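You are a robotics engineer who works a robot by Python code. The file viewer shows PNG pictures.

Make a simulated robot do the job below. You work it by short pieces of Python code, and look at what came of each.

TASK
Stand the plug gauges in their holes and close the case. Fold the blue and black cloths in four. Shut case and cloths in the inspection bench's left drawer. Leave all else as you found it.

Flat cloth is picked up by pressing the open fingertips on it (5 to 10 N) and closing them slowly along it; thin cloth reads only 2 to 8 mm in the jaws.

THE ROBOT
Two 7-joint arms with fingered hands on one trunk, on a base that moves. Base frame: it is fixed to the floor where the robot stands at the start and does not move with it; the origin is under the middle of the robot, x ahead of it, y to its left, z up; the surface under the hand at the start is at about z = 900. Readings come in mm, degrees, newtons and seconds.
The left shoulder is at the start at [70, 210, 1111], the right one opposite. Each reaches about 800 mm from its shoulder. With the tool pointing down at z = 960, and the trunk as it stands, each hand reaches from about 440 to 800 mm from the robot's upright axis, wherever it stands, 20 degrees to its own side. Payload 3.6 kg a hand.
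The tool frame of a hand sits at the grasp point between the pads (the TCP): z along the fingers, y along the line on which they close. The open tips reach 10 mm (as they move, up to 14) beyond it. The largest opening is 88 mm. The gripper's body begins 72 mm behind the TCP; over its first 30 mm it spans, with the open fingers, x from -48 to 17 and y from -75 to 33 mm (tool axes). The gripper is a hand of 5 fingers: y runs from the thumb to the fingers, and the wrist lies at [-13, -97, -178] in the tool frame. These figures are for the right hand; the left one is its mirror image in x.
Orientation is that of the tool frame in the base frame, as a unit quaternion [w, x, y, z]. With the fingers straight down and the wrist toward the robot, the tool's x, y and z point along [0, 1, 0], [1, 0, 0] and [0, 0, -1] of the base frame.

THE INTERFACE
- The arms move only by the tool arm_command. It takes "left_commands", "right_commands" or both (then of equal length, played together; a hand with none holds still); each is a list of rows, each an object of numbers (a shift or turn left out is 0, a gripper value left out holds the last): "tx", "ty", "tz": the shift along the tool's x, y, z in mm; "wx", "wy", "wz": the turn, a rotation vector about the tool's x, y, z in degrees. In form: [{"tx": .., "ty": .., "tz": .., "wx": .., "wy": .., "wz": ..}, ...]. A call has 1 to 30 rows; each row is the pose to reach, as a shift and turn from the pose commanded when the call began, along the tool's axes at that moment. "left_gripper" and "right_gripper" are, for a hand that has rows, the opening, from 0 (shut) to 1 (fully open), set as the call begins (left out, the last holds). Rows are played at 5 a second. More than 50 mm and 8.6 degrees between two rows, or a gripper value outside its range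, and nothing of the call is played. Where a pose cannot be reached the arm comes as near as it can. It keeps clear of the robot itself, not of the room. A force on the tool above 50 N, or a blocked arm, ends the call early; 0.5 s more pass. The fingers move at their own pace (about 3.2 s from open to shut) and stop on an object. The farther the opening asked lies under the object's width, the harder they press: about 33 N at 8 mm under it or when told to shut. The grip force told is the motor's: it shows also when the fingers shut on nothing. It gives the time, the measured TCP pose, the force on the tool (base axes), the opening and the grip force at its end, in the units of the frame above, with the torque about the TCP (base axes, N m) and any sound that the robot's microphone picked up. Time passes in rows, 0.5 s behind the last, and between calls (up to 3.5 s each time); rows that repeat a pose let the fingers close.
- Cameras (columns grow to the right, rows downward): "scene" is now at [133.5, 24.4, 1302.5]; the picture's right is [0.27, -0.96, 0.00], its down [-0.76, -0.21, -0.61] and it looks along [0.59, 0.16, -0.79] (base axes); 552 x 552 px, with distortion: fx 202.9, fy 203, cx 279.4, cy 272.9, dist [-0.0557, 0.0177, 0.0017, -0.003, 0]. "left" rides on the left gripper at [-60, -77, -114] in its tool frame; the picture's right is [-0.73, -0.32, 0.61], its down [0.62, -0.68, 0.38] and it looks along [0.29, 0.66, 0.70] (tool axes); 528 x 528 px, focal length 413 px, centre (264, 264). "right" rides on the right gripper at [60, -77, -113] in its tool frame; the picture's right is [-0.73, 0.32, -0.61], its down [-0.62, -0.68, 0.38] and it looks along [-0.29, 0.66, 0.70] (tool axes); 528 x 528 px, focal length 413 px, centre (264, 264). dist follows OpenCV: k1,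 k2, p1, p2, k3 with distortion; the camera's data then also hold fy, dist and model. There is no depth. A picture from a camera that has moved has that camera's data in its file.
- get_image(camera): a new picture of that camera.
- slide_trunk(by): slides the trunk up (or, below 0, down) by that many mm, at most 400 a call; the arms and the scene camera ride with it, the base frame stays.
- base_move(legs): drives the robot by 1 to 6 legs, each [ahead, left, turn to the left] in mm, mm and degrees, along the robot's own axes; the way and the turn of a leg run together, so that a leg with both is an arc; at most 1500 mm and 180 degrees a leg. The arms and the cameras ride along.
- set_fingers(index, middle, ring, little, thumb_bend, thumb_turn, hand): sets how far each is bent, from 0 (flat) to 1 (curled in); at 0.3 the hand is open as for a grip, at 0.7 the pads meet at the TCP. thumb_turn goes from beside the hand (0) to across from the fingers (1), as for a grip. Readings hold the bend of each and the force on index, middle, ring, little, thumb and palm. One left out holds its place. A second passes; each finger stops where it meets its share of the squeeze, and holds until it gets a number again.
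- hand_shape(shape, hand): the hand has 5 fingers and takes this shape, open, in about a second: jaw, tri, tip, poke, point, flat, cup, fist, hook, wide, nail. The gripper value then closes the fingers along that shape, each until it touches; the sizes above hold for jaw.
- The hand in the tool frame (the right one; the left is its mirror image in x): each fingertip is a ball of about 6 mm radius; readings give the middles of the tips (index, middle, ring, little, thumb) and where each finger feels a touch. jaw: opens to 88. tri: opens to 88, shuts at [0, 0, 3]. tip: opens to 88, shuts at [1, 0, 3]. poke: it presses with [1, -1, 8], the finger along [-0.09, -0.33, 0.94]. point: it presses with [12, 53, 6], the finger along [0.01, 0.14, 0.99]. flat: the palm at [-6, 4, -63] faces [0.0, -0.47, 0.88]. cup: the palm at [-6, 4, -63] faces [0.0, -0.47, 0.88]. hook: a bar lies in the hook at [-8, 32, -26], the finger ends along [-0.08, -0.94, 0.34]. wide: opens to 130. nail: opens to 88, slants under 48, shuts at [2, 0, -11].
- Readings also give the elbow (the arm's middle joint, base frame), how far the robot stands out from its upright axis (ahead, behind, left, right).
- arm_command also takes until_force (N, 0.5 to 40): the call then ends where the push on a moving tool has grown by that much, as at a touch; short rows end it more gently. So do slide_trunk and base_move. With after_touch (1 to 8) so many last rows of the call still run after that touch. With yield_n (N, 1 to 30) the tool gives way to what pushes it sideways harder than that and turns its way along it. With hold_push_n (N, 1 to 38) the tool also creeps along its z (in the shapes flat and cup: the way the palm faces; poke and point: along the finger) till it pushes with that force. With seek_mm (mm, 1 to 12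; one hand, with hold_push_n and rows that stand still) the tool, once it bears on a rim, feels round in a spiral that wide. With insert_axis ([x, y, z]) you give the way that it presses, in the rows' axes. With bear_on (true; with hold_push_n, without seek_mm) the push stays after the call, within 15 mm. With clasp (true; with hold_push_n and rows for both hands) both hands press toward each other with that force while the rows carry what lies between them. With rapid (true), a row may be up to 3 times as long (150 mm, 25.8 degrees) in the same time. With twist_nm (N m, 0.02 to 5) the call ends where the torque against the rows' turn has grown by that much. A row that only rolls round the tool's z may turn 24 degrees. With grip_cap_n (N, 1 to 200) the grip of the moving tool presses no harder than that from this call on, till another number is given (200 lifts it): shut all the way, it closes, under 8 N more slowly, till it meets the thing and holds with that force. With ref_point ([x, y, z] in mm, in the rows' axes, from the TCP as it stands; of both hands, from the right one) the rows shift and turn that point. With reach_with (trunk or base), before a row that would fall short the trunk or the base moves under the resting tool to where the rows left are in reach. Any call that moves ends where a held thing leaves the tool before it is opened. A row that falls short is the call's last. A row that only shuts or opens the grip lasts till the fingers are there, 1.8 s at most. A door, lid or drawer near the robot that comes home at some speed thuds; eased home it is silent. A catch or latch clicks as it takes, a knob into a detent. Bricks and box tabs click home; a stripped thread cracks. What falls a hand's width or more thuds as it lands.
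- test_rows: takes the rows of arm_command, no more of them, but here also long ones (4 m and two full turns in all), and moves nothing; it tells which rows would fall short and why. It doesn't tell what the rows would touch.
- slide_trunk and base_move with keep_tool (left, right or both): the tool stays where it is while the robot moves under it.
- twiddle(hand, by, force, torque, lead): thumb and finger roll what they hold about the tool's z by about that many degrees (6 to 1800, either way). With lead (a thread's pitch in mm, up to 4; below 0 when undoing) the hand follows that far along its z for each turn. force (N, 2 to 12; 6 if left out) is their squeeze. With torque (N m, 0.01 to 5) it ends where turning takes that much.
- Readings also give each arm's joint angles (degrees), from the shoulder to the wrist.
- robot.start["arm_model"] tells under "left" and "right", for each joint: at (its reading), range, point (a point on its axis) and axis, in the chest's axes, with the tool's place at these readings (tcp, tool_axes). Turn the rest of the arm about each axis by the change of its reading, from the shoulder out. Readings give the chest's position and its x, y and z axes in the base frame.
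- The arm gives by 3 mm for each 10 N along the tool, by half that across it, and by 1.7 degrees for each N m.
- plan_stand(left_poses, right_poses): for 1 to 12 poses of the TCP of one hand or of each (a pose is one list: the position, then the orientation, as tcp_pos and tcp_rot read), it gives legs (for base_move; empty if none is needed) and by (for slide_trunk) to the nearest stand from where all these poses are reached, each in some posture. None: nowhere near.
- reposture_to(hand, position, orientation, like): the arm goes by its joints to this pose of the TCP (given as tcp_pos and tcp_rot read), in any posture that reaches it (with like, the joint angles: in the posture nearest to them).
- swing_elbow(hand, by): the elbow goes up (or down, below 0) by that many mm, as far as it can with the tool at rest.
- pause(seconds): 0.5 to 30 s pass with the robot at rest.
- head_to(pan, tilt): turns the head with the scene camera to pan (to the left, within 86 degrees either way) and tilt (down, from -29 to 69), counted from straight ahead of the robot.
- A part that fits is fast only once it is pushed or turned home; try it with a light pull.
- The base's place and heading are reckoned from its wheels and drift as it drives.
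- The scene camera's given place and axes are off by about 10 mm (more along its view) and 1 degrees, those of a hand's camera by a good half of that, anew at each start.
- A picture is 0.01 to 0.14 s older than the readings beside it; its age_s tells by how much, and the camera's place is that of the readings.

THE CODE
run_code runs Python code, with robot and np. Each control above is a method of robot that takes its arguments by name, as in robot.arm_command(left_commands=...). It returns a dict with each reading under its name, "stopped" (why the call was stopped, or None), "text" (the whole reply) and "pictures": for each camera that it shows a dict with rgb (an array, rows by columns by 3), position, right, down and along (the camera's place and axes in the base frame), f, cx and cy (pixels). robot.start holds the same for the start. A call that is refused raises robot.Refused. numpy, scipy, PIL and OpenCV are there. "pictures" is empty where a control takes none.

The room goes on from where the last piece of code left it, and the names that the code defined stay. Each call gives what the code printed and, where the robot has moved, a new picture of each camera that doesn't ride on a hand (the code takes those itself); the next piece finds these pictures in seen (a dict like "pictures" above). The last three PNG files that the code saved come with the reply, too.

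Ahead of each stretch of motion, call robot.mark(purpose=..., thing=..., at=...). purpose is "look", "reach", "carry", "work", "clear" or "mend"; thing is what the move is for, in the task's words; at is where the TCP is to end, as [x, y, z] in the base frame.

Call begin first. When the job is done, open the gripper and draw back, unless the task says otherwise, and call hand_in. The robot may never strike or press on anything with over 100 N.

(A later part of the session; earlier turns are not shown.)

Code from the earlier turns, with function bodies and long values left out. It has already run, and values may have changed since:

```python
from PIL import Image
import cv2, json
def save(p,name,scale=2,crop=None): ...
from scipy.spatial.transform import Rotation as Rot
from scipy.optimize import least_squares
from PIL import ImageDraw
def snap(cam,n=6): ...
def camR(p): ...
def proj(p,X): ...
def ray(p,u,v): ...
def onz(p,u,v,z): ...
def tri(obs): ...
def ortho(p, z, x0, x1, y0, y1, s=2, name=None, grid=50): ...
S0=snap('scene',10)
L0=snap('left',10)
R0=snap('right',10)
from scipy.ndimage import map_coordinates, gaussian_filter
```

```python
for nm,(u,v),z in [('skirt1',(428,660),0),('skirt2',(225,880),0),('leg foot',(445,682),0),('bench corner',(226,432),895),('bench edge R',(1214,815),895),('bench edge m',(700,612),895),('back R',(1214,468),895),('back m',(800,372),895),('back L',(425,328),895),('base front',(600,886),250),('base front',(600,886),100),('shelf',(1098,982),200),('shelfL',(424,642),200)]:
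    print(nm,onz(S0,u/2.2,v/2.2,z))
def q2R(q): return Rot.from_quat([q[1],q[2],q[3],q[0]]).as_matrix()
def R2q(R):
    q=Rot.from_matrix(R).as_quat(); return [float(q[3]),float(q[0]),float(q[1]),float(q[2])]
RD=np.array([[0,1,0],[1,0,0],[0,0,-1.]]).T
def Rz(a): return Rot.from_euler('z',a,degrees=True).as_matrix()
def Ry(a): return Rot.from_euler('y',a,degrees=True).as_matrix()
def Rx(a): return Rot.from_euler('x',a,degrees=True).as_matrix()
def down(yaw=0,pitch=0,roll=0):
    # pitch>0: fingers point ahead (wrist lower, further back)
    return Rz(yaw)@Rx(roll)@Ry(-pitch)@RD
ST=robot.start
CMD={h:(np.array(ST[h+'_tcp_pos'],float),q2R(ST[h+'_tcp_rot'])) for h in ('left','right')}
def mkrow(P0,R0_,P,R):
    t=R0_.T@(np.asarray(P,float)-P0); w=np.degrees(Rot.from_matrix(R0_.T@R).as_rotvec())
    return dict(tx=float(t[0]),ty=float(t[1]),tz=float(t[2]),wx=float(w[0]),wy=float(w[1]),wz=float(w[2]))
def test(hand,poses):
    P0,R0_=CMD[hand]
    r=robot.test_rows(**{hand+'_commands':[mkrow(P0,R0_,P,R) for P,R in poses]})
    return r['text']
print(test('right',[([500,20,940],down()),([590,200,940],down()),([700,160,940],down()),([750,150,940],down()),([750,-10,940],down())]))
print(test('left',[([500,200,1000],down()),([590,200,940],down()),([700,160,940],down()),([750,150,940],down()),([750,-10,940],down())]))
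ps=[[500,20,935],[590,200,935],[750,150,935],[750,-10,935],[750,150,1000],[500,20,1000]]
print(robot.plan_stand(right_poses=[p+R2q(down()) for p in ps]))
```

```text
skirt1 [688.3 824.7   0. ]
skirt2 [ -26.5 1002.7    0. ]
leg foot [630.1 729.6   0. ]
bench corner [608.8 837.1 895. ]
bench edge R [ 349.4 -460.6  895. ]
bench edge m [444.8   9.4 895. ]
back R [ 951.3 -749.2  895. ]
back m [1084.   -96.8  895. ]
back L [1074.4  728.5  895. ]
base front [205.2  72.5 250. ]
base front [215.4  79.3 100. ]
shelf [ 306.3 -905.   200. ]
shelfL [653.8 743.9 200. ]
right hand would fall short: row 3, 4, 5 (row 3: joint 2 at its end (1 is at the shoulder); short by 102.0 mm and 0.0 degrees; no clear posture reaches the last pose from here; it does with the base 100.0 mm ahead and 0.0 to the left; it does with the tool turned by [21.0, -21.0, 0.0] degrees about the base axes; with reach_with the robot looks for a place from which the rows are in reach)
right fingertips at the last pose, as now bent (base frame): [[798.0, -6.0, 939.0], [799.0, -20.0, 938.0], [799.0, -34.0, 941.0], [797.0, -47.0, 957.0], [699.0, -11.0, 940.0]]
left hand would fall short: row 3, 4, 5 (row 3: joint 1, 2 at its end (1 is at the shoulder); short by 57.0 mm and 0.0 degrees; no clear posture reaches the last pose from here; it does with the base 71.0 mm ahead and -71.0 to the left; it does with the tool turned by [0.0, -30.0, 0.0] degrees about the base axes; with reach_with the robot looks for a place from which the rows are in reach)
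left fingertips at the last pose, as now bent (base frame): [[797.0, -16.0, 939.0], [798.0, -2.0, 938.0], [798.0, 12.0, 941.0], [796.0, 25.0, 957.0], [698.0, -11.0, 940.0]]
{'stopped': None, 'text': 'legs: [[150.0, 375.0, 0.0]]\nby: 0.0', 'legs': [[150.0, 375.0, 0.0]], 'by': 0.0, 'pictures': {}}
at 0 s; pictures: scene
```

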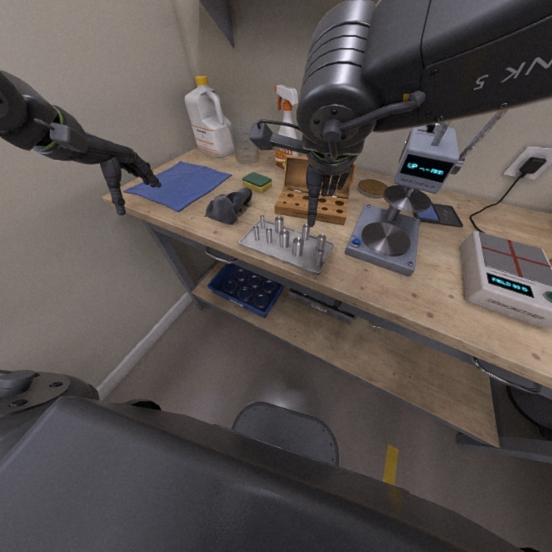

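```python
AM=robot.start['arm_model']
def fk(hand,q,full=False):
    m=AM[hand]; R=np.eye(3); t=np.zeros(3); pts=[]; axs=[]
    for i in range(7):
        p=np.array(m['point'][i]); a=np.array(m['axis'][i]); a=a/np.linalg.norm(a)
        pts.append(R@p+t); axs.append(R@a)
        Ri=Rot.from_rotvec(a*np.radians(q[i]-m['at'][i])).as_matrix()
        t=R@(p-Ri@p)+t; R=R@Ri
    P=R@np.array(m['tcp'])+t; Rt=R@np.array(m['tool_axes']).T
    return (P,Rt,np.array(pts),np.array(axs)) if full else (P,Rt)
def ik(hand,P,R,q0=None,wreg=0.0,iters=60):
    # P,R in chest axes
    m=AM[hand]; rg=np.array(m['range']); q=np.array(m['at'] if q0 is None else q0,float)
    mid=rg.mean(1); half=(rg[:,1]-rg[:,0])/2
    for it in range(iters):
        p,Rt,pts,axs=fk(hand,q,True)
        e=np.r_[P-p,200*Rot.from_matrix(R@Rt.T).as_rotvec()]
        J=np.vstack([np.cross(axs,p-pts).T,200*axs.T])*np.pi/180
        n=np.linalg.norm(e)
        es=e*min(1,60/max(n,1e-9))
        act=np.ones(7,bool)
        for k in range(4):
            Ja=J*act
            Jp=Ja.T@np.linalg.inv(Ja@Ja.T+0.02*np.eye(6))
            x=(q-mid)/half
            g=-wreg*np.sign(x)*np.abs(x)**7*10*act if it<iters-12 else np.zeros(7)
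            dq=Jp@es+(np.eye(7)-Jp@Ja)@g
            bad=((q+dq<rg[:,0])|(q+dq>rg[:,1]))&act
            if not bad.any(): break
            act&=~bad
        q=np.clip(q+dq,rg[:,0],rg[:,1])
        if wreg==0 and n<0.2: break
    p,Rt,pts,axs=fk(hand,q,True)
    err=np.linalg.norm(np.r_[P-p,200*Rot.from_matrix(R@Rt.T).as_rotvec()])
    return q,err,np.min(np.minimum(q-rg[:,0],rg[:,1]-q)),pts
def tochest(P,R,stand):
    x,y,h,z=stand; Rb=Rz(h)
    return Rb.T@(np.asarray(P,float)-np.array([x,y,z]))-np.array([7,0,0]),Rb.T@R
qR=np.array(AM['right']['at']); qL=np.array(AM['left']['at'])
mir=np.array([1,1,-1,1,-1,-1,-1])
for stand in [(100,250,0,1111),(120,300,0,1111),(150,375,0,1111),(120,300,-11,1111),(120,300,0,1200),(120,300,0,1280),(150,300,0,1250)]:
    print(stand)
    for p in [[500,20,935],[590,200,935],[750,150,935],[750,-10,935],[750,150,1000]]:
        out=[]
        for q0 in (qR,qL*mir):
            q,e,mg,pts=ik('right',*tochest(p,down(),stand),q0,1.0)
            out.append(f"{q.round()} e{e:.0f} m{mg:.0f}")
        print('  ',p,*out)
```

```text
(100, 250, 0, 1111)
   [500, 20, 935] [ 113.   75. -114.  143. -121.   72. -106.] e10 m1 [ 109.   75. -108.  142. -119.   73. -108.] e16 m2
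   [590, 200, 935] [ 118.   26. -120.  120. -116.   66.  -79.] e0 m15 [ -62.  141.   63.  129. -119.   67.  -81.] e50 m4
   [750, 150, 935] [ 103.   26. -109.   82. -111.   59. -114.] e0 m22 [ -66.  145.   56.   96. -111.   44. -106.] e49 m0
   [750, -10, 935] [ 101.   47. -106.   84. -108.   54. -134.] e0 m27 [ -59.  143.   39.   84.  -90.   36. -130.] e0 m4
   [750, 150, 1000] [ 110.   26. -110.   81. -102.   62. -119.] e0 m19 [ -50.  147.   46.  100.  -99.   39. -108.] e64 m0
(120, 300, 0, 1111)
   [500, 20, 935] [ 117.   87. -115.  137. -110.   69. -127.] e36 m7 [  47.   89.  -45.  143. -117.   71. -122.] e15 m1
   [590, 200, 935] [ 118.   37. -120.  128. -119.   68.  -82.] e0 m13 [ -55.  147.   52.  128. -118.   61.  -77.] e0 m0
   [750, 150, 935] [ 103.   36. -109.   91. -113.   59. -116.] e0 m22 [ -63.  141.   53.   99. -110.   45. -108.] e30 m3
   [750, -10, 935] [ 101.   55. -105.   88. -107.   54. -140.] e0 m27 [ -54.  137.   33.   88.  -88.   32. -136.] e0 m10
   [750, 150, 1000] [ 112.   35. -110.   90. -104.   62. -120.] e0 m19 [ -62.  147.   61.   90.  -99.   56. -119.] e0 m0
(150, 375, 0, 1111)
   [500, 20, 935] [  98.  107.  -95.  138. -104.   63. -147.] e24 m6 [  58.  112.  -64.  142. -109.   50. -137.] e9 m2
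   [590, 200, 935] [ 115.   58. -117.  138. -123.   71.  -92.] e0 m6 [ -43.  134.   37.  138. -122.   56.  -81.] e0 m6
   [750, 150, 935] [ 103.   51. -107.  100. -114.   59. -121.] e0 m22 [ -54.  140.   39.  100. -104.   40. -113.] e0 m7
   [750, -10, 935] [ 100.   66. -104.   89. -103.   52. -151.] e0 m21 [ -48.  127.   26.   89.  -83.   31. -150.] e0 m18
   [750, 150, 1000] [ 112.   50. -109.   99. -105.   63. -126.] e0 m18 [ -49.  139.   44.   99.  -94.   47. -123.] e0 m8
(120, 300, -11, 1111)
   [500, 20, 935] [ 106.   71. -107.  140. -122.   67. -114.] e0 m4 [  91.   71.  -91.  140. -122.   71. -117.] e0 m4
   [590, 200, 935] [ 115.   23. -116.  118. -117.   63.  -86.] e0 m18 [ -61.  138.   65.  133. -122.   62.  -87.] e80 m5
   [750, 150, 935] [ 101.   18. -108.   77. -108.   55. -122.] e0 m26 [ -64.  146.   56.  101. -114.   36. -108.] e86 m1
   [750, -10, 935] [  99.   36. -105.   75. -101.   51. -145.] e0 m27 [ -56.  147.   37.   89.  -89.   25. -133.] e40 m0
   [750, 150, 1000] [ 108.   18. -107.   76.  -99.   59. -127.] e0 m22 [ -57.  140.   57.  106. -108.   36. -112.] e109 m7
(120, 300, 0, 1200)
   [500, 20, 935] [  79.   88. -101.  144. -144.   61. -109.] e1 m0 [  44.   88.  -66.  143. -143.   61. -111.] e4 m1
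   [590, 200, 935] [ 101.   37. -121.  125. -136.   69.  -76.] e0 m12 [ -59.  137.   40.  131. -138.   48.  -72.] e54 m7
   [750, 150, 935] [  92.   35. -109.   89. -124.   54. -110.] e0 m27 [ -60.  144.   35.  103. -125.   30.  -89.] e65 m3
   [750, -10, 935] [  90.   54. -106.   85. -115.   45. -135.] e0 m36 [ -64.  142.   27.   85. -101.   21. -120.] e0 m2
   [750, 150, 1000] [ 100.   36. -109.   91. -116.   58. -114.] e0 m23 [ -64.  140.   51.  100. -115.   42. -105.] e39 m2
(120, 300, 0, 1280)
   [500, 20, 935] [  51.   82.  -90.  136. -163.   55. -100.] e0 m1 [  36.   82.  -74.  136. -162.   56. -103.] e0 m2
   [590, 200, 935] [  86.   35. -120.  118. -149.   69.  -75.] e0 m12 [  83.   37. -116.  118. -150.   70.  -78.] e0 m11
   [750, 150, 935] [  82.   32. -109.   82. -133.   48. -107.] e0 m31 [ -60.  147.   26.  105. -142.   23.  -70.] e107 m0
   [750, -10, 935] [  80.   50. -107.   78. -122.   36. -130.] e0 m40 [  68.   51.  -87.   78. -126.   43. -137.] e0 m35
   [750, 150, 1000] [  90.   35. -109.   88. -126.   53. -110.] e0 m28 [ -61.  143.   35.  104. -128.   29.  -87.] e72 m4
(150, 300, 0, 1250)
   [500, 20, 935] [  77.   87. -113.  138. -153.   50. -106.] e27 m6 [  46.   88.  -83.  144. -161.   57. -101.] e3 m0
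   [590, 200, 935] [  94.   35. -124.  127. -147.   72.  -69.] e0 m9 [  93.   36. -123.  127. -147.   73.  -70.] e0 m8
   [750, 150, 935] [  86.   37. -109.   93. -134.   54. -103.] e0 m27 [ -57.  147.   26.  109. -139.   26.  -71.] e83 m0
   [750, -10, 935] [  83.   57. -105.   90. -125.   42. -127.] e0 m39 [  65.   57.  -80.   90. -129.   50. -135.] e0 m31
   [750, 150, 1000] [  95.   39. -109.   98. -126.   58. -106.] e0 m23 [ -58.  143.   36.  108. -125.   33.  -88.] e51 m4
at 0 s; pictures: none, as the robot has not moved
```

```python
for stand in [(70,200,0,1111),(80,220,0,1111),(90,200,0,1111),(80,250,-11,1111),(90,280,-11,1111),(80,220,0,1160)]:
    print(stand)
    for p in [[500,20,930],[520,80,930],[545,200,930],[590,200,930],[750,155,935],[750,-10,935],[750,155,990]]:
        out=[]
        for yaw in (-20,0,20):
            q,e,mg,pts=ik('right',*tochest(p,down(yaw),stand),qR,1.0,40)
            out.append(f"yaw{yaw}: e{e:.0f} m{mg:.0f} q4={q[3]:.0f} q6={q[5]:.0f} |")
        print('  ',p,*out)
```

```text
(70, 200, 0, 1111)
   [500, 20, 930] yaw-20: e0 m5 q4=139 q6=76 | yaw0: e0 m4 q4=140 q6=71 | yaw20: e0 m6 q4=138 q6=60 |
   [520, 80, 930] yaw-20: e0 m9 q4=131 q6=72 | yaw0: e0 m10 q4=134 q6=69 | yaw20: e0 m11 q4=133 q6=61 |
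   [545, 200, 930] yaw-20: e0 m13 q4=112 q6=68 | yaw0: e0 m16 q4=117 q6=65 | yaw20: e0 m22 q4=119 q6=59 |
   [590, 200, 930] yaw-20: e0 m12 q4=102 q6=69 | yaw0: e0 m17 q4=107 q6=64 | yaw20: e0 m25 q4=109 q6=56 |
   [750, 155, 935] yaw-20: e0 m15 q4=62 q6=66 | yaw0: e0 m24 q4=67 q6=57 | yaw20: e0 m27 q4=66 q6=49 |
   [750, -10, 935] yaw-20: e0 m19 q4=75 q6=62 | yaw0: e0 m29 q4=76 q6=52 | yaw20: e0 m7 q4=71 q6=48 |
   [750, 155, 990] yaw-20: e0 m13 q4=60 q6=68 | yaw0: e0 m21 q4=66 q6=60 | yaw20: e0 m24 q4=65 q6=54 |
(80, 220, 0, 1111)
   [500, 20, 930] yaw-20: e0 m2 q4=142 q6=77 | yaw0: e0 m2 q4=142 q6=72 | yaw20: e0 m4 q4=140 q6=60 |
   [520, 80, 930] yaw-20: e0 m8 q4=134 q6=73 | yaw0: e0 m7 q4=137 q6=70 | yaw20: e0 m8 q4=136 q6=61 |
   [545, 200, 930] yaw-20: e0 m13 q4=117 q6=68 | yaw0: e0 m15 q4=121 q6=66 | yaw20: e0 m21 q4=123 q6=60 |
   [590, 200, 930] yaw-20: e0 m12 q4=107 q6=69 | yaw0: e0 m17 q4=112 q6=64 | yaw20: e0 m24 q4=113 q6=57 |
   [750, 155, 935] yaw-20: e0 m15 q4=68 q6=66 | yaw0: e0 m24 q4=73 q6=57 | yaw20: e0 m29 q4=72 q6=49 |
   [750, -10, 935] yaw-20: e0 m19 q4=79 q6=62 | yaw0: e0 m29 q4=79 q6=52 | yaw20: e0 m6 q4=74 q6=48 |
   [750, 155, 990] yaw-20: e0 m13 q4=67 q6=68 | yaw0: e0 m21 q4=72 q6=60 | yaw20: e0 m25 q4=71 q6=53 |
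(90, 200, 0, 1111)
   [500, 20, 930] yaw-20: e0 m1 q4=143 q6=76 | yaw0: e5 m1 q4=143 q6=72 | yaw20: e0 m2 q4=142 q6=62 |
   [520, 80, 930] yaw-20: e0 m9 q4=135 q6=72 | yaw0: e0 m6 q4=138 q6=70 | yaw20: e0 m7 q4=137 q6=62 |
   [545, 200, 930] yaw-20: e0 m13 q4=116 q6=68 | yaw0: e0 m16 q4=121 q6=65 | yaw20: e0 m21 q4=123 q6=60 |
   [590, 200, 930] yaw-20: e0 m13 q4=107 q6=68 | yaw0: e0 m17 q4=112 q6=64 | yaw20: e0 m24 q4=113 q6=57 |
   [750, 155, 935] yaw-20: e0 m14 q4=69 q6=67 | yaw0: e0 m23 q4=74 q6=58 | yaw20: e0 m32 q4=74 q6=49 |
   [750, -10, 935] yaw-20: e0 m18 q4=82 q6=63 | yaw0: e0 m27 q4=82 q6=54 | yaw20: e0 m12 q4=78 q6=47 |
   [750, 155, 990] yaw-20: e0 m12 q4=68 q6=69 | yaw0: e0 m20 q4=73 q6=61 | yaw20: e0 m27 q4=73 q6=54 |
(80, 250, -11, 1111)
   [500, 20, 930] yaw-20: e0 m10 q4=133 q6=71 | yaw0: e0 m11 q4=133 q6=64 | yaw20: e0 m14 q4=130 q6=53 |
   [520, 80, 930] yaw-20: e0 m12 q4=127 q6=69 | yaw0: e0 m16 q4=128 q6=64 | yaw20: e0 m17 q4=127 q6=54 |
   [545, 200, 930] yaw-20: e0 m15 q4=111 q6=66 | yaw0: e0 m19 q4=115 q6=62 | yaw20: e0 m27 q4=116 q6=54 |
   [590, 200, 930] yaw-20: e0 m15 q4=100 q6=66 | yaw0: e0 m20 q4=104 q6=61 | yaw20: e0 m30 q4=105 q6=51 |
   [750, 155, 935] yaw-20: e0 m17 q4=53 q6=64 | yaw0: e0 m27 q4=58 q6=54 | yaw20: e0 m14 q4=55 q6=49 |
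   [750, -10, 935] yaw-20: e0 m23 q4=62 q6=58 | yaw0: e0 m26 q4=62 q6=50 | yaw20: e60 m2 q4=60 q6=45 |
   [750, 155, 990] yaw-20: e0 m15 q4=51 q6=66 | yaw0: e0 m23 q4=56 q6=58 | yaw20: e0 m11 q4=54 q6=54 |
(90, 280, -11, 1111)
   [500, 20, 930] yaw-20: e0 m8 q4=135 q6=73 | yaw0: e0 m9 q4=135 q6=64 | yaw20: e0 m13 q4=131 q6=52 |
   [520, 80, 930] yaw-20: e0 m11 q4=130 q6=70 | yaw0: e0 m13 q4=131 q6=64 | yaw20: e0 m15 q4=129 q6=53 |
   [545, 200, 930] yaw-20: e0 m15 q4=116 q6=66 | yaw0: e0 m19 q4=120 q6=62 | yaw20: e0 m24 q4=120 q6=55 |
   [590, 200, 930] yaw-20: e0 m15 q4=106 q6=66 | yaw0: e0 m20 q4=110 q6=61 | yaw20: e0 m29 q4=110 q6=52 |
   [750, 155, 935] yaw-20: e0 m18 q4=61 q6=63 | yaw0: e0 m27 q4=65 q6=54 | yaw20: e0 m14 q4=62 q6=48 |
   [750, -10, 935] yaw-20: e0 m24 q4=66 q6=57 | yaw0: e0 m24 q4=65 q6=49 | yaw20: e42 m3 q4=67 q6=44 |
   [750, 155, 990] yaw-20: e0 m16 q4=60 q6=65 | yaw0: e0 m24 q4=63 q6=57 | yaw20: e0 m12 q4=61 q6=54 |
(80, 220, 0, 1160)
   [500, 20, 930] yaw-20: e0 m3 q4=140 q6=78 | yaw0: e0 m3 q4=141 q6=71 | yaw20: e0 m5 q4=139 q6=56 |
   [520, 80, 930] yaw-20: e0 m7 q4=133 q6=74 | yaw0: e0 m8 q4=136 q6=71 | yaw20: e0 m9 q4=135 q6=60 |
   [545, 200, 930] yaw-20: e0 m12 q4=116 q6=69 | yaw0: e0 m15 q4=120 q6=66 | yaw20: e0 m21 q4=122 q6=60 |
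   [590, 200, 930] yaw-20: e0 m12 q4=107 q6=69 | yaw0: e0 m16 q4=111 q6=65 | yaw20: e0 m25 q4=112 q6=56 |
   [750, 155, 935] yaw-20: e0 m17 q4=68 q6=64 | yaw0: e0 m27 q4=72 q6=54 | yaw20: e0 m32 q4=71 q6=44 |
   [750, -10, 935] yaw-20: e0 m22 q4=78 q6=59 | yaw0: e0 m33 q4=78 q6=48 | yaw20: e0 m7 q4=73 q6=42 |
   [750, 155, 990] yaw-20: e0 m15 q4=68 q6=66 | yaw0: e0 m24 q4=73 q6=57 | yaw20: e0 m28 q4=72 q6=49 |
at 0 s; pictures: none, as the robot has not moved
```

```python
def show(r,hands=('left','right'),more=False):
    print('t',r.get('clock'),'stopped:',r.get('stopped'))
    for h in hands:
        if h+'_tcp_pos' not in r: continue
        R=q2R(r[h+'_tcp_rot'])
        print(' ',h,'P',np.array(r[h+'_tcp_pos']),'z',np.round(R[:,2],3).tolist(),'y',np.round(R[:,1],3).tolist(),'F',r[h+'_contact_force'],'gap',r[h+'_finger_gap'],'grip',r[h+'_grip_force'],'ff',r[h+'_finger forces'])
        if more: print('   q',r[h+'_joint angles'],'elbow',r[h+'_elbow'],'tips',r[h+'_fingertips'],'bend',r[h+'_bend'],'T',r[h+'_ft_torque'])
    known={'stopped','text','clock','pictures','trunk travel left (down, up)','robot x, y, heading','stands out','chest position','chest axes','head pan, tilt'}
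    suff=('tcp_pos','tcp_rot','contact_force','ft_torque','finger_gap','grip_force','shape','bend','finger forces','fingertips','joint angles','elbow')
    ex={k:v for k,v in r.items() if k not in known and not any(k==h+'_'+s for h in ('left','right') for s in suff)}
    if ex: print('  extra',ex)
LAST=robot.start
def sync(r,hands=('left','right')):
    for h in hands: CMD[h]=(np.array(r[h+'_tcp_pos'],float),q2R(r[h+'_tcp_rot']))
robot.mark(purpose='reach',thing='plug gauges',at=[531,231,1081])
r=robot.base_move(legs=[[60,180,0]]); print(r['text']); 
r=robot.hand_shape(shape='tri',hand='right'); show(r,more=True); LAST=r; sync(r)
R1=snap('right',10); S1=snap('scene',10); L1=snap('left',6); RS1=r
save(R1,'r1.png'); save(L1,'l1.png'); save(S1,'s1.png')
```

```text
clock: 2.6
left_tcp_pos: [478.1, 567.7, 1080.7]
left_tcp_rot: [0.0, 0.706, 0.708, -0.001]
left_contact_force: [-0.4, 0.3, 0.0]
left_ft_torque: [-0.06, -0.01, 0.0]
left_finger_gap: 87.8
left_grip_force: 0.0
left_shape: jaw
left_bend: [0.3, 0.3, 0.3, 0.3, 0.3, 0.97]
left_finger forces: [0.1, 0.1, 0.1, 0.0, 0.0, 0.0]
left_fingertips: [[-4.9, 49.0, 1.9], [9.1, 49.7, 3.1], [23.6, 50.4, 0.2], [35.8, 48.2, -16.4], [0.3, -49.7, 1.5]]
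left_joint angles: [30.5, 105.9, -9.7, 121.0, 95.7, -68.1, 29.6]
left_elbow: [115.0, 686.0, 1194.0]
right_tcp_pos: [532.3, 231.7, 1080.5]
right_tcp_rot: [-0.001, 0.707, 0.707, -0.002]
right_contact_force: [0.8, -0.2, -0.2]
right_ft_torque: [0.03, 0.08, 0.02]
right_finger_gap: 87.8
right_grip_force: 0.0
right_shape: jaw
right_bend: [0.3, 0.3, 0.3, 0.3, 0.3, 0.97]
right_finger forces: [0.0, 0.1, 0.0, 0.0, 0.1, 0.1]
right_fingertips: [[6.0, 49.4, 2.1], [-8.8, 50.2, 3.5], [-23.1, 50.3, 0.2], [-36.1, 48.3, -15.8], [0.1, -50.7, 1.2]]
right_joint angles: [137.9, 9.1, -113.1, 102.9, -83.5, 67.1, -89.6]
right_elbow: [345.0, -52.0, 1332.0]
trunk travel left (down, up): [-647.0, 293.0]
robot x, y, heading: [58.9, 177.5, -0.1]
stands out: [540.0, 270.0, 580.0, 290.0]
chest position: [63.1, 181.7, 1111.0]
chest axes: [[1.0, 0.0003, -0.0021], [-0.0003, 1.0, -0.0019], [0.0021, 0.0019, 1.0]]
head pan, tilt: [15.4, 52.4]
t 3.5 stopped: None
  left P [ 477.8  567.3 1080.8] z [-0.001, -0.001, -1.0] y [1.0, 0.003, -0.001] F [-0.3, 0.4, 0.4] gap 87.8 grip 0.0 ff [0.0, 0.0, 0.0, 0.1, 0.1, 0.1]
   q [30.6, 105.9, -9.7, 121.1, 95.7, -68.1, 29.6] elbow [115.0, 686.0, 1194.0] tips [[-4.9, 49.0, 1.9], [9.1, 49.7, 3.1], [23.6, 50.4, 0.2], [35.8, 48.2, -16.4], [0.3, -49.7, 1.5]] bend [0.3, 0.3, 0.3, 0.3, 0.3, 0.97] T [-0.07, 0.02, 0.0]
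  right P [ 532.   231.3 1080.6] z [-0.004, -0.001, -1.0] y [1.0, -0.0, -0.004] F [0.8, -0.4, -0.1] gap 86.5 grip 0.2 ff [0.1, 0.0, 0.0, 0.0, 0.0, 0.0]
   q [138.0, 9.1, -113.1, 103.0, -83.5, 67.1, -89.6] elbow [345.0, -53.0, 1332.0] tips [[6.9, 49.3, 1.7], [-6.5, 50.1, 2.8], [-21.7, -6.3, -42.8], [-31.1, -7.9, -47.2], [0.1, -50.7, 1.2]] bend [0.31, 0.3, 0.93, 0.92, 0.3, 0.97] T [0.05, 0.09, 0.02]
at 3 s; pictures: scene, r1.png, l1.png, s1.png
```

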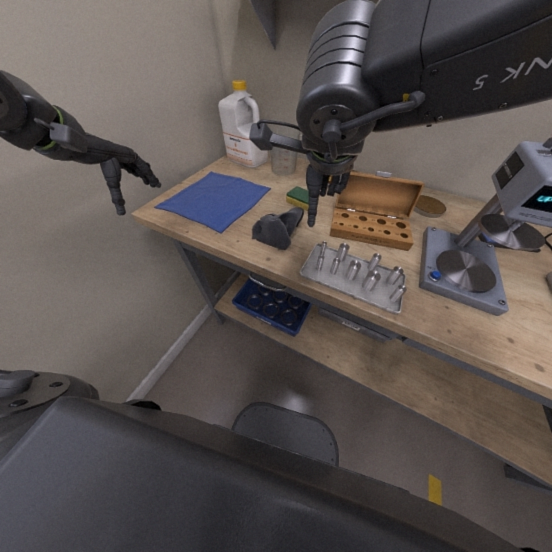

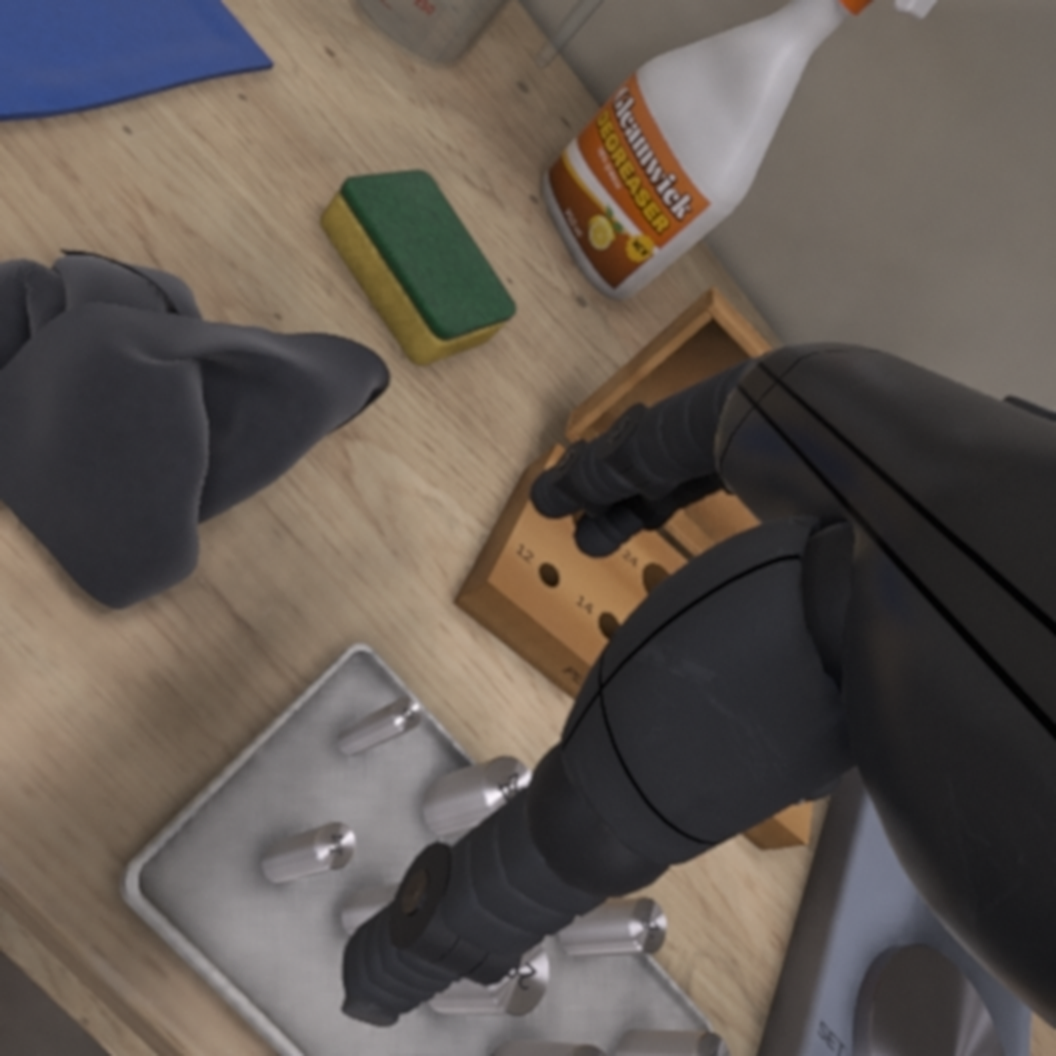

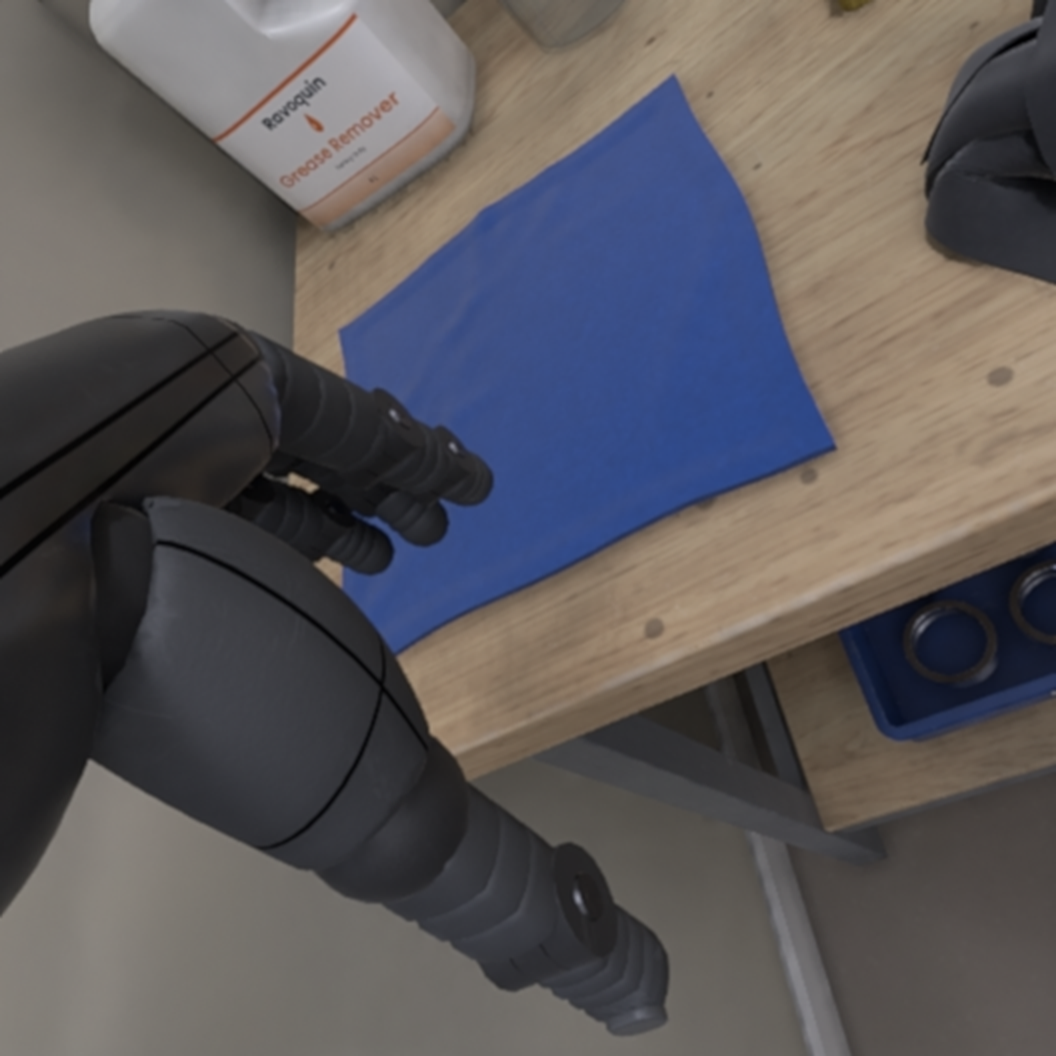

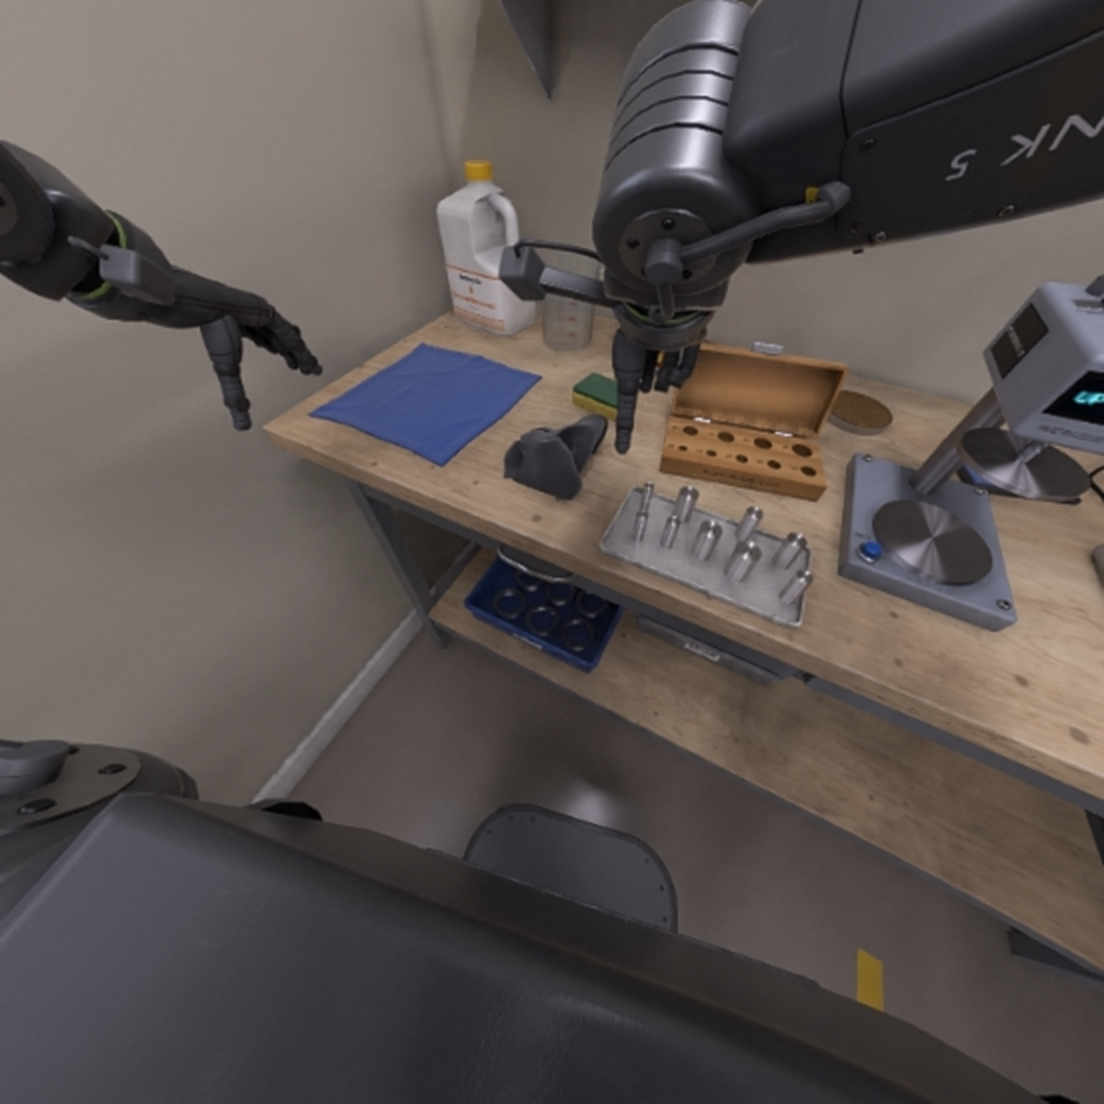

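```python
from scipy.spatial.transform import Slerp
def path(P0,R0_,wps,step=35.,astep=7.,smooth=True,n=None,blend=20.):
    # wps: list of (P,R); returns poses along a polyline with rounded corners and eased ends
    Ps=[np.asarray(P0,float)]+[np.asarray(p,float) for p,_ in wps]; Rs=[R0_]+[r for _,r in wps]
    seg=[max(np.linalg.norm(Ps[i+1]-Ps[i])/step,np.degrees(np.linalg.norm(Rot.from_matrix(Rs[i].T@Rs[i+1]).as_rotvec()))/astep,1e-3) for i in range(len(wps))]
    c=np.r_[0,np.cumsum(seg)]; T=c[-1]
    sl=Slerp(c,Rot.from_matrix(np.array(Rs)))
    N=n or max(1,int(np.ceil(T+(1.0 if smooth and T>1 else 0))))
    if smooth and N>2:
        v=np.ones(N); v[0]=0.55; v[-1]=0.45
        s=np.cumsum(v)/v.sum()*T
    else: s=np.arange(1,N+1)/N*T
    s[-1]=T; s=np.clip(s,0,T)
    Ps=np.array(Ps)
    return [(np.array([np.interp(x,c,Ps[:,k]) for k in range(3)]),sl(x).as_matrix()) for x in s]
def rows_for(hand,poses):
    P0,R0_=CMD[hand]; return [mkrow(P0,R0_,P,R) for P,R in poses]
def play(left=None,right=None,lg=None,rg=None,quiet=False,more=False,**kw):
    global LAST
    a={}
    if left is not None and right is not None:
        n=max(len(left),len(right)); left=list(left)+[left[-1]]*(n-len(left)); right=list(right)+[right[-1]]*(n-len(right))
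    if left is not None: a['left_commands']=rows_for('left',left)
    if right is not None: a['right_commands']=rows_for('right',right)
    if lg is not None: a['left_gripper']=float(lg)
    if rg is not None: a['right_gripper']=float(rg)
    r=robot.arm_command(**a,**kw); LAST=r
    hs=[h for h,p in (('left',left),('right',right)) if p is not None]
    special=r.get('stopped') or any(k in kw for k in ('hold_push_n','yield_n','seek_mm'))
    for h,p in (('left',left),('right',right)):
        if p is None: continue
        if special: sync(r,[h])
        else:
            CMD[h]=(np.array(p[-1][0],float),p[-1][1])
            d=np.linalg.norm(np.array(r[h+'_tcp_pos'])-p[-1][0])
            if d>3: print('  NOTE',h,'off by',np.array(r[h+'_tcp_pos'])-p[-1][0])
    if not quiet: show(r,hs,more)
    return r
def go(hand,wps,g=None,step=35.,astep=7.,hold=0,n=None,**kw):
    ps=path(*CMD[hand],wps,step,astep,n=n); ps=ps+[ps[-1]]*hold
    return play(**{hand:ps,hand[0]+'g':g},**kw)
VIEWS=[]
def view(hand,n=8):
    p=snap(hand,n); p['P']=np.array(LAST[hand+'_tcp_pos'],float); p['R']=q2R(LAST[hand+'_tcp_rot']); p['tips']=np.array(LAST[hand+'_fingertips']); p['hand']=hand
    VIEWS.append(p); return p
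robot.mark(purpose='reach',thing='plug gauge 22',at=[548,24,932])
r=go('right',[([542,90,1045],down())],g=0.55,more=True); R2=view('right')
r=go('right',[([548,24,985],down())],more=True); R3=view('right')
save(R2,'r2.png'); save(R3,'r3.png')
```

```text
t 6.0 stopped: None
  right P [ 541.4   88.8 1045.1] z [-0.004, -0.001, -1.0] y [1.0, -0.0, -0.004] F [0.2, -0.3, -0.3] gap 47.8 grip 0.1 ff [0.0, 0.1, 0.1, 0.0, 0.0, 0.1]
   q [139.3, 33.0, -123.5, 120.4, -94.5, 61.9, -94.6] elbow [320.0, -177.0, 1306.0] tips [[6.7, 29.8, 4.1], [-7.6, 30.0, 2.5], [-21.1, -6.7, -46.9], [-30.0, -6.8, -51.3], [0.7, -30.1, 3.7]] bend [0.48, 0.48, 0.95, 0.96, 0.48, 1.0] T [0.05, 0.02, 0.02]
  extra {"right joints allow a turn about the tool's z of": [80.0, -50.0]}
t 7.4 stopped: None
  right P [547.3  23.  985.9] z [-0.003, 0.0, -1.0] y [1.0, 0.0, -0.003] F [0.3, -0.1, 0.1] gap 47.8 grip 0.1 ff [0.0, 0.1, 0.1, 0.0, 0.0, 0.0]
   q [129.9, 47.0, -125.3, 125.7, -109.2, 62.3, -97.1] elbow [316.0, -239.0, 1244.0] tips [[6.7, 29.8, 4.1], [-7.6, 30.0, 2.5], [-21.1, -6.7, -46.9], [-30.0, -6.8, -51.3], [0.7, -30.1, 3.7]] bend [0.48, 0.48, 0.95, 0.96, 0.48, 1.0] T [0.01, 0.06, 0.01]
  extra {"right joints allow a turn about the tool's z of": [90.0, -40.0]}
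at 7 s; pictures: scene, r2.png, r3.png
```

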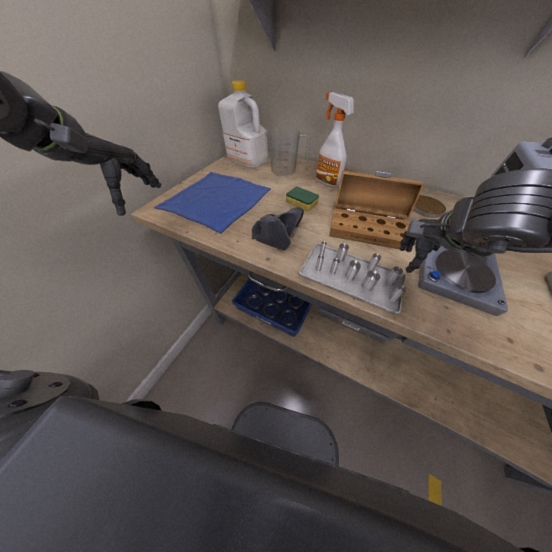

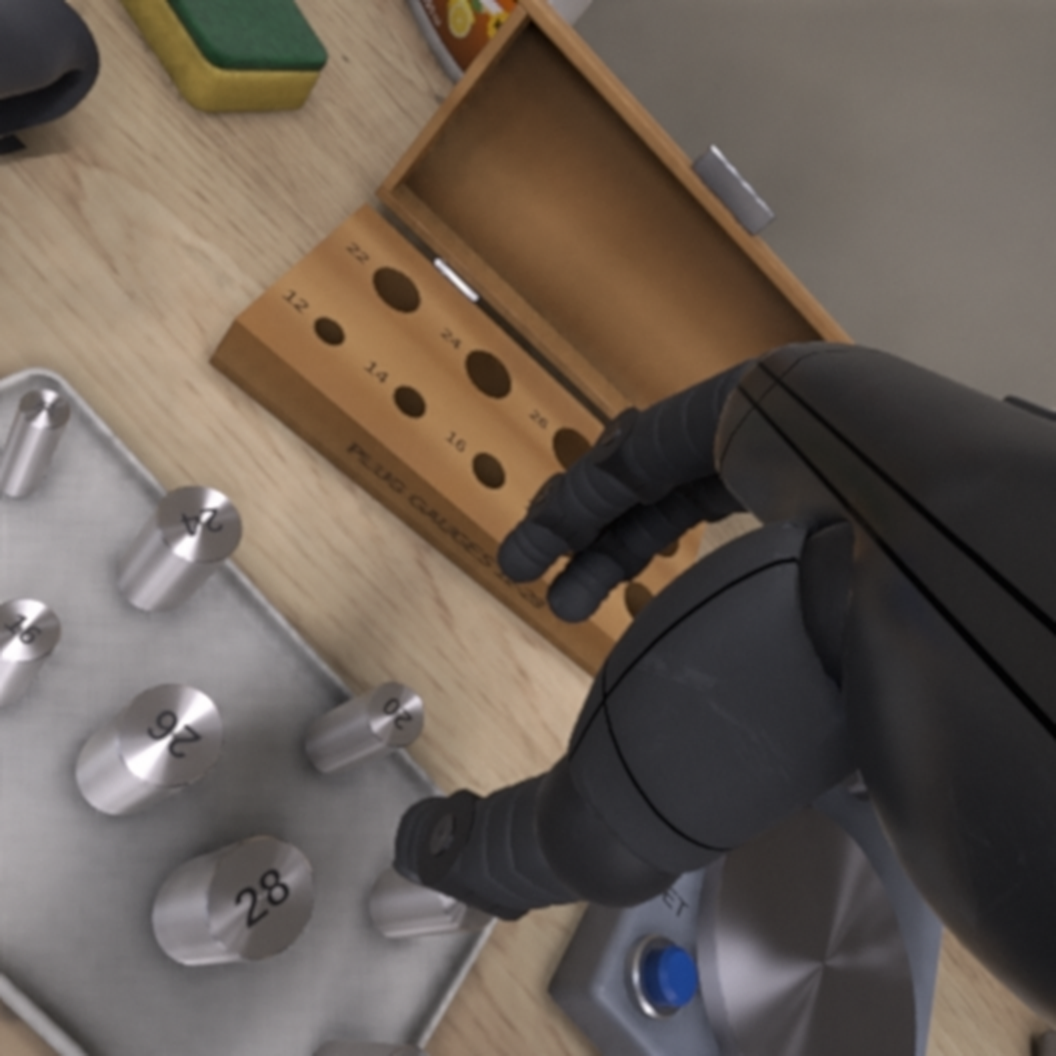

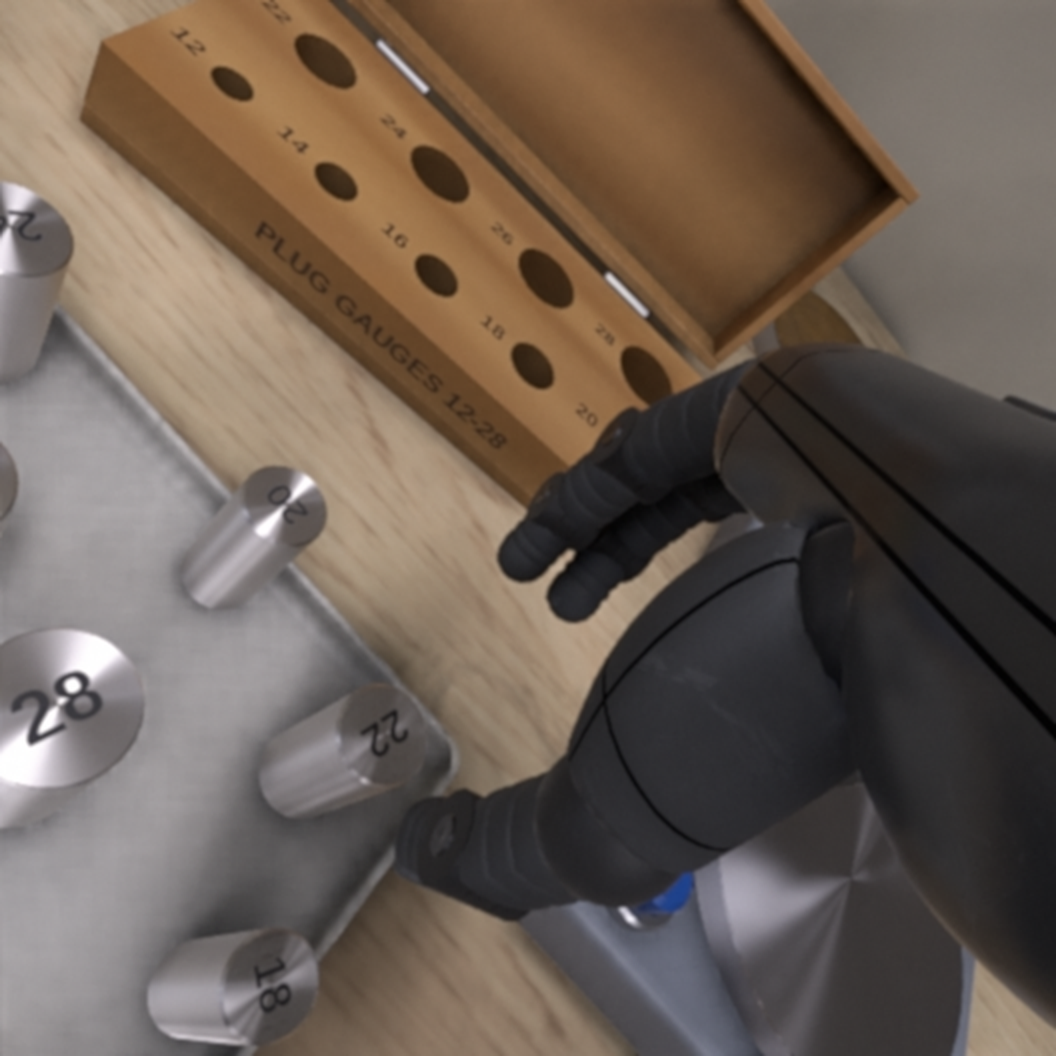

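```python
def addpose(p,r,hand):
    p['P']=np.array(r[hand+'_tcp_pos'],float); p['R']=q2R(r[hand+'_tcp_rot']); p['tips']=np.array(r[hand+'_fingertips']); p['hand']=hand
addpose(R0,robot.start,'right'); addpose(R1,RS1,'right'); addpose(L0,robot.start,'left'); addpose(L1,RS1,'left')
def sample(p,X,sig=0.6):
    key='_g%g'%sig
    if key not in p: p[key]=np.stack([gaussian_filter(p['rgb'][...,k].astype(float),sig) for k in range(3)],-1)
    uv=proj(p,X.reshape(-1,3))-0.5
    out=np.stack([map_coordinates(p[key][...,k],[uv[:,1],uv[:,0]],order=3 if False else 1,cval=np.nan) for k in range(3)],-1)
    return out.reshape(X.shape[:-1]+(3,))
def fitcircle(p,c,r,search=6,dark=False,fixr=False):
    c=np.array(c,float); th=np.linspace(0,2*np.pi,72,endpoint=False); D=np.stack([np.cos(th),np.sin(th),0*th],1)
    def score(cc,rr):
        a=sample(p,cc+D*(rr-0.6)); b=sample(p,cc+D*(rr+0.6))
        g=(b-a).mean(-1) if dark else np.linalg.norm(b-a,axis=-1)
        g=np.nan_to_num(g); return np.sum(np.sign(g)*np.sqrt(np.abs(g)))
    best=max(((score(c+[dx,dy,0],r*k),dx,dy,k) for dx in np.arange(-search,search+.1,.75) for dy in np.arange(-search,search+.1,.75) for k in ((1,) if fixr else (0.92,0.96,1,1.04))))
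    c=c+[best[1],best[2],0]; r=r*best[3]
    for it in range(3):
        rs=np.arange(-1.5,1.51,0.1); X=c+D[:,None,:]*(r+rs)[None,:,None]
        I=sample(p,X); G=(I[:,4:]-I[:,:-4]); G=G.mean(-1) if dark else np.linalg.norm(G,axis=-1); G=np.nan_to_num(G)
        k=G.argmax(1); w=G.max(1); ok=(k>0)&(k<G.shape[1]-1)&(w>3)
        G2=np.clip(G-0.6*w[:,None],0,None); rr=(G2*rs[2:-2]).sum(1)/np.maximum(G2.sum(1),1e-9)+r
        pts=(c+D*rr[:,None])[ok][:,:2]; ww=np.sqrt(np.clip(w[ok]/15,0,1))
        f=least_squares(lambda x:ww*(np.linalg.norm(pts-x[:2],axis=1)-x[2]),[c[0],c[1],r],loss='cauchy',f_scale=0.15)
        c[:2]=f.x[:2]; r=f.x[2]
    return c,r,int(ok.sum()),float(np.median(np.abs(f.fun)))
def overlay(p,circles,name,scale=2,pts=(),crop=None,lines=()):
    im=Image.fromarray(p['rgb']); im=im.resize((im.width*scale,im.height*scale),Image.LANCZOS); d=ImageDraw.Draw(im)
    th=np.linspace(0,2*np.pi,36,endpoint=False)
    for c,r in circles:
        for u,v in proj(p,np.array(c)+r*np.stack([np.cos(th),np.sin(th),0*th],1))*scale: d.ellipse([u-1,v-1,u+1,v+1],fill=(0,255,0))
        u,v=proj(p,c)[0]*scale; d.ellipse([u-1,v-1,u+1,v+1],fill=(255,0,0))
    for X in pts:
        u,v=proj(p,X)[0]*scale; d.ellipse([u-2,v-2,u+2,v+2],fill=(255,0,0))
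    for L in lines: d.line([tuple(x) for x in proj(p,np.array(L))*scale],fill=(255,255,0))
    if crop: im=im.crop([int(x*scale) for x in crop])
    im.save(name)
OBS=[]
hp={'R0':{12:(302,237),14:(371,299),16:(439,360),18:(506,421),22:(361,209),24:(441,284),26:(517,354)},
    'R1':{12:(549,574)},
    'R2':{12:(329,331),14:(409,402),16:(488,470),22:(397,290),24:(488,374)},
    'R3':{12:(232,83),14:(336,181),16:(436,275),18:(532,365),22:(325,61),24:(440,174),26:(546,278)}}
gp={'R0':{12:(70,270),24:(192,366),16:(55,424),26:(169,511),28:(240,634),20:(349,524)},
    'R1':{12:(404,714),14:(333,846),20:(645,926)},
    'R2':{12:(45,410),24:(201,525),26:(171,736),28:(261,893),20:(397,716)},
    'R3':{20:(285,506),22:(385,736),18:(271,987),28:(65,706)}}
V={'R0':R0,'R1':R1,'R2':R2,'R3':R3}
for vn,p in V.items():
    cs=[]
    for kind,tab,z in (('h',hp,916),('g',gp,940)):
        for d,(u,v) in tab[vn].items():
            c,r,n,e=fitcircle(p,onz(p,u/2,v/2,z),d/2+(0.4 if kind=='h' else 0),search=1.5,dark=kind=='h')
            print(vn,kind,d,c.round(2).tolist(),round(2*r,2),n,round(e,2)); cs.append((c,r))
            OBS.append((vn,kind+str(d),proj(p,c)[0],r/np.linalg.norm(c-p['position'])))
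    overlay(p,cs,vn+'.png')
```

```text
R0 h 12 [703.44, 160.32, 916.0] 12.27 72 0.07
R0 h 14 [703.6, 119.6, 916.0] 14.28 72 0.07
R0 h 16 [703.59, 76.64, 916.0] 16.32 72 0.05
R0 h 18 [703.71, 31.52, 916.0] 18.39 72 0.07
R0 h 22 [748.9, 151.57, 916.0] 22.43 72 0.06
R0 h 24 [749.09, 98.65, 916.0] 24.39 72 0.07
R0 h 26 [749.3, 44.33, 916.0] 26.44 70 0.05
R0 g 12 [587.5, 197.5, 940.0] 11.75 67 0.14
R0 g 24 [588.12, 148.88, 940.0] 23.69 70 0.07
R0 g 16 [537.34, 163.51, 940.0] 15.8 70 0.08
R0 g 26 [536.23, 121.19, 940.0] 25.7 69 0.1
R0 g 28 [515.88, 80.19, 940.0] 27.67 69 0.11
R0 g 20 [576.45, 71.16, 940.0] 19.74 67 0.1
R1 h 12 [702.82, 154.69, 916.0] 12.25 72 0.05
R1 g 12 [587.87, 196.84, 940.0] 12.04 62 0.14
R1 g 14 [537.14, 198.08, 940.0] 13.84 70 0.17
R1 g 20 [575.44, 67.77, 940.0] 20.04 68 0.15
R2 h 12 [703.09, 159.32, 916.0] 12.54 72 0.06
R2 h 14 [702.98, 118.22, 916.0] 14.52 72 0.06
R2 h 16 [702.96, 74.85, 916.0] 16.7 72 0.06
R2 h 22 [748.83, 150.47, 916.0] 22.8 72 0.06
R2 h 24 [748.79, 97.01, 916.0] 24.75 72 0.09
R2 g 12 [587.7, 197.64, 940.0] 11.98 65 0.13
R2 g 24 [588.11, 148.8, 940.0] 23.94 72 0.11
R2 g 26 [535.98, 121.17, 940.0] 25.32 69 0.09
R2 g 28 [515.12, 79.44, 940.0] 27.73 65 0.11
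R2 g 20 [575.95, 70.3, 940.0] 19.85 68 0.12
R3 h 12 [705.0, 161.99, 916.0] 12.87 72 0.07
R3 h 14 [705.05, 120.86, 916.0] 14.89 72 0.06
R3 h 16 [705.09, 77.47, 916.0] 16.93 72 0.06
R3 h 18 [705.21, 31.79, 916.0] 19.0 72 0.06
R3 h 22 [750.83, 152.97, 916.0] 22.96 72 0.1
R3 h 24 [751.11, 99.56, 916.0] 25.1 72 0.09
R3 h 26 [751.37, 44.72, 916.0] 27.13 72 0.08
R3 g 20 [576.77, 71.62, 940.0] 19.87 71 0.12
R3 g 22 [546.86, 25.47, 940.0] 22.29 61 0.16
R3 g 18 [496.03, 23.12, 940.0] 17.41 69 0.13
R3 g 28 [516.18, 80.69, 940.0] 27.28 52 0.09
at 7 s; pictures: R1.png, R2.png, R3.png
```

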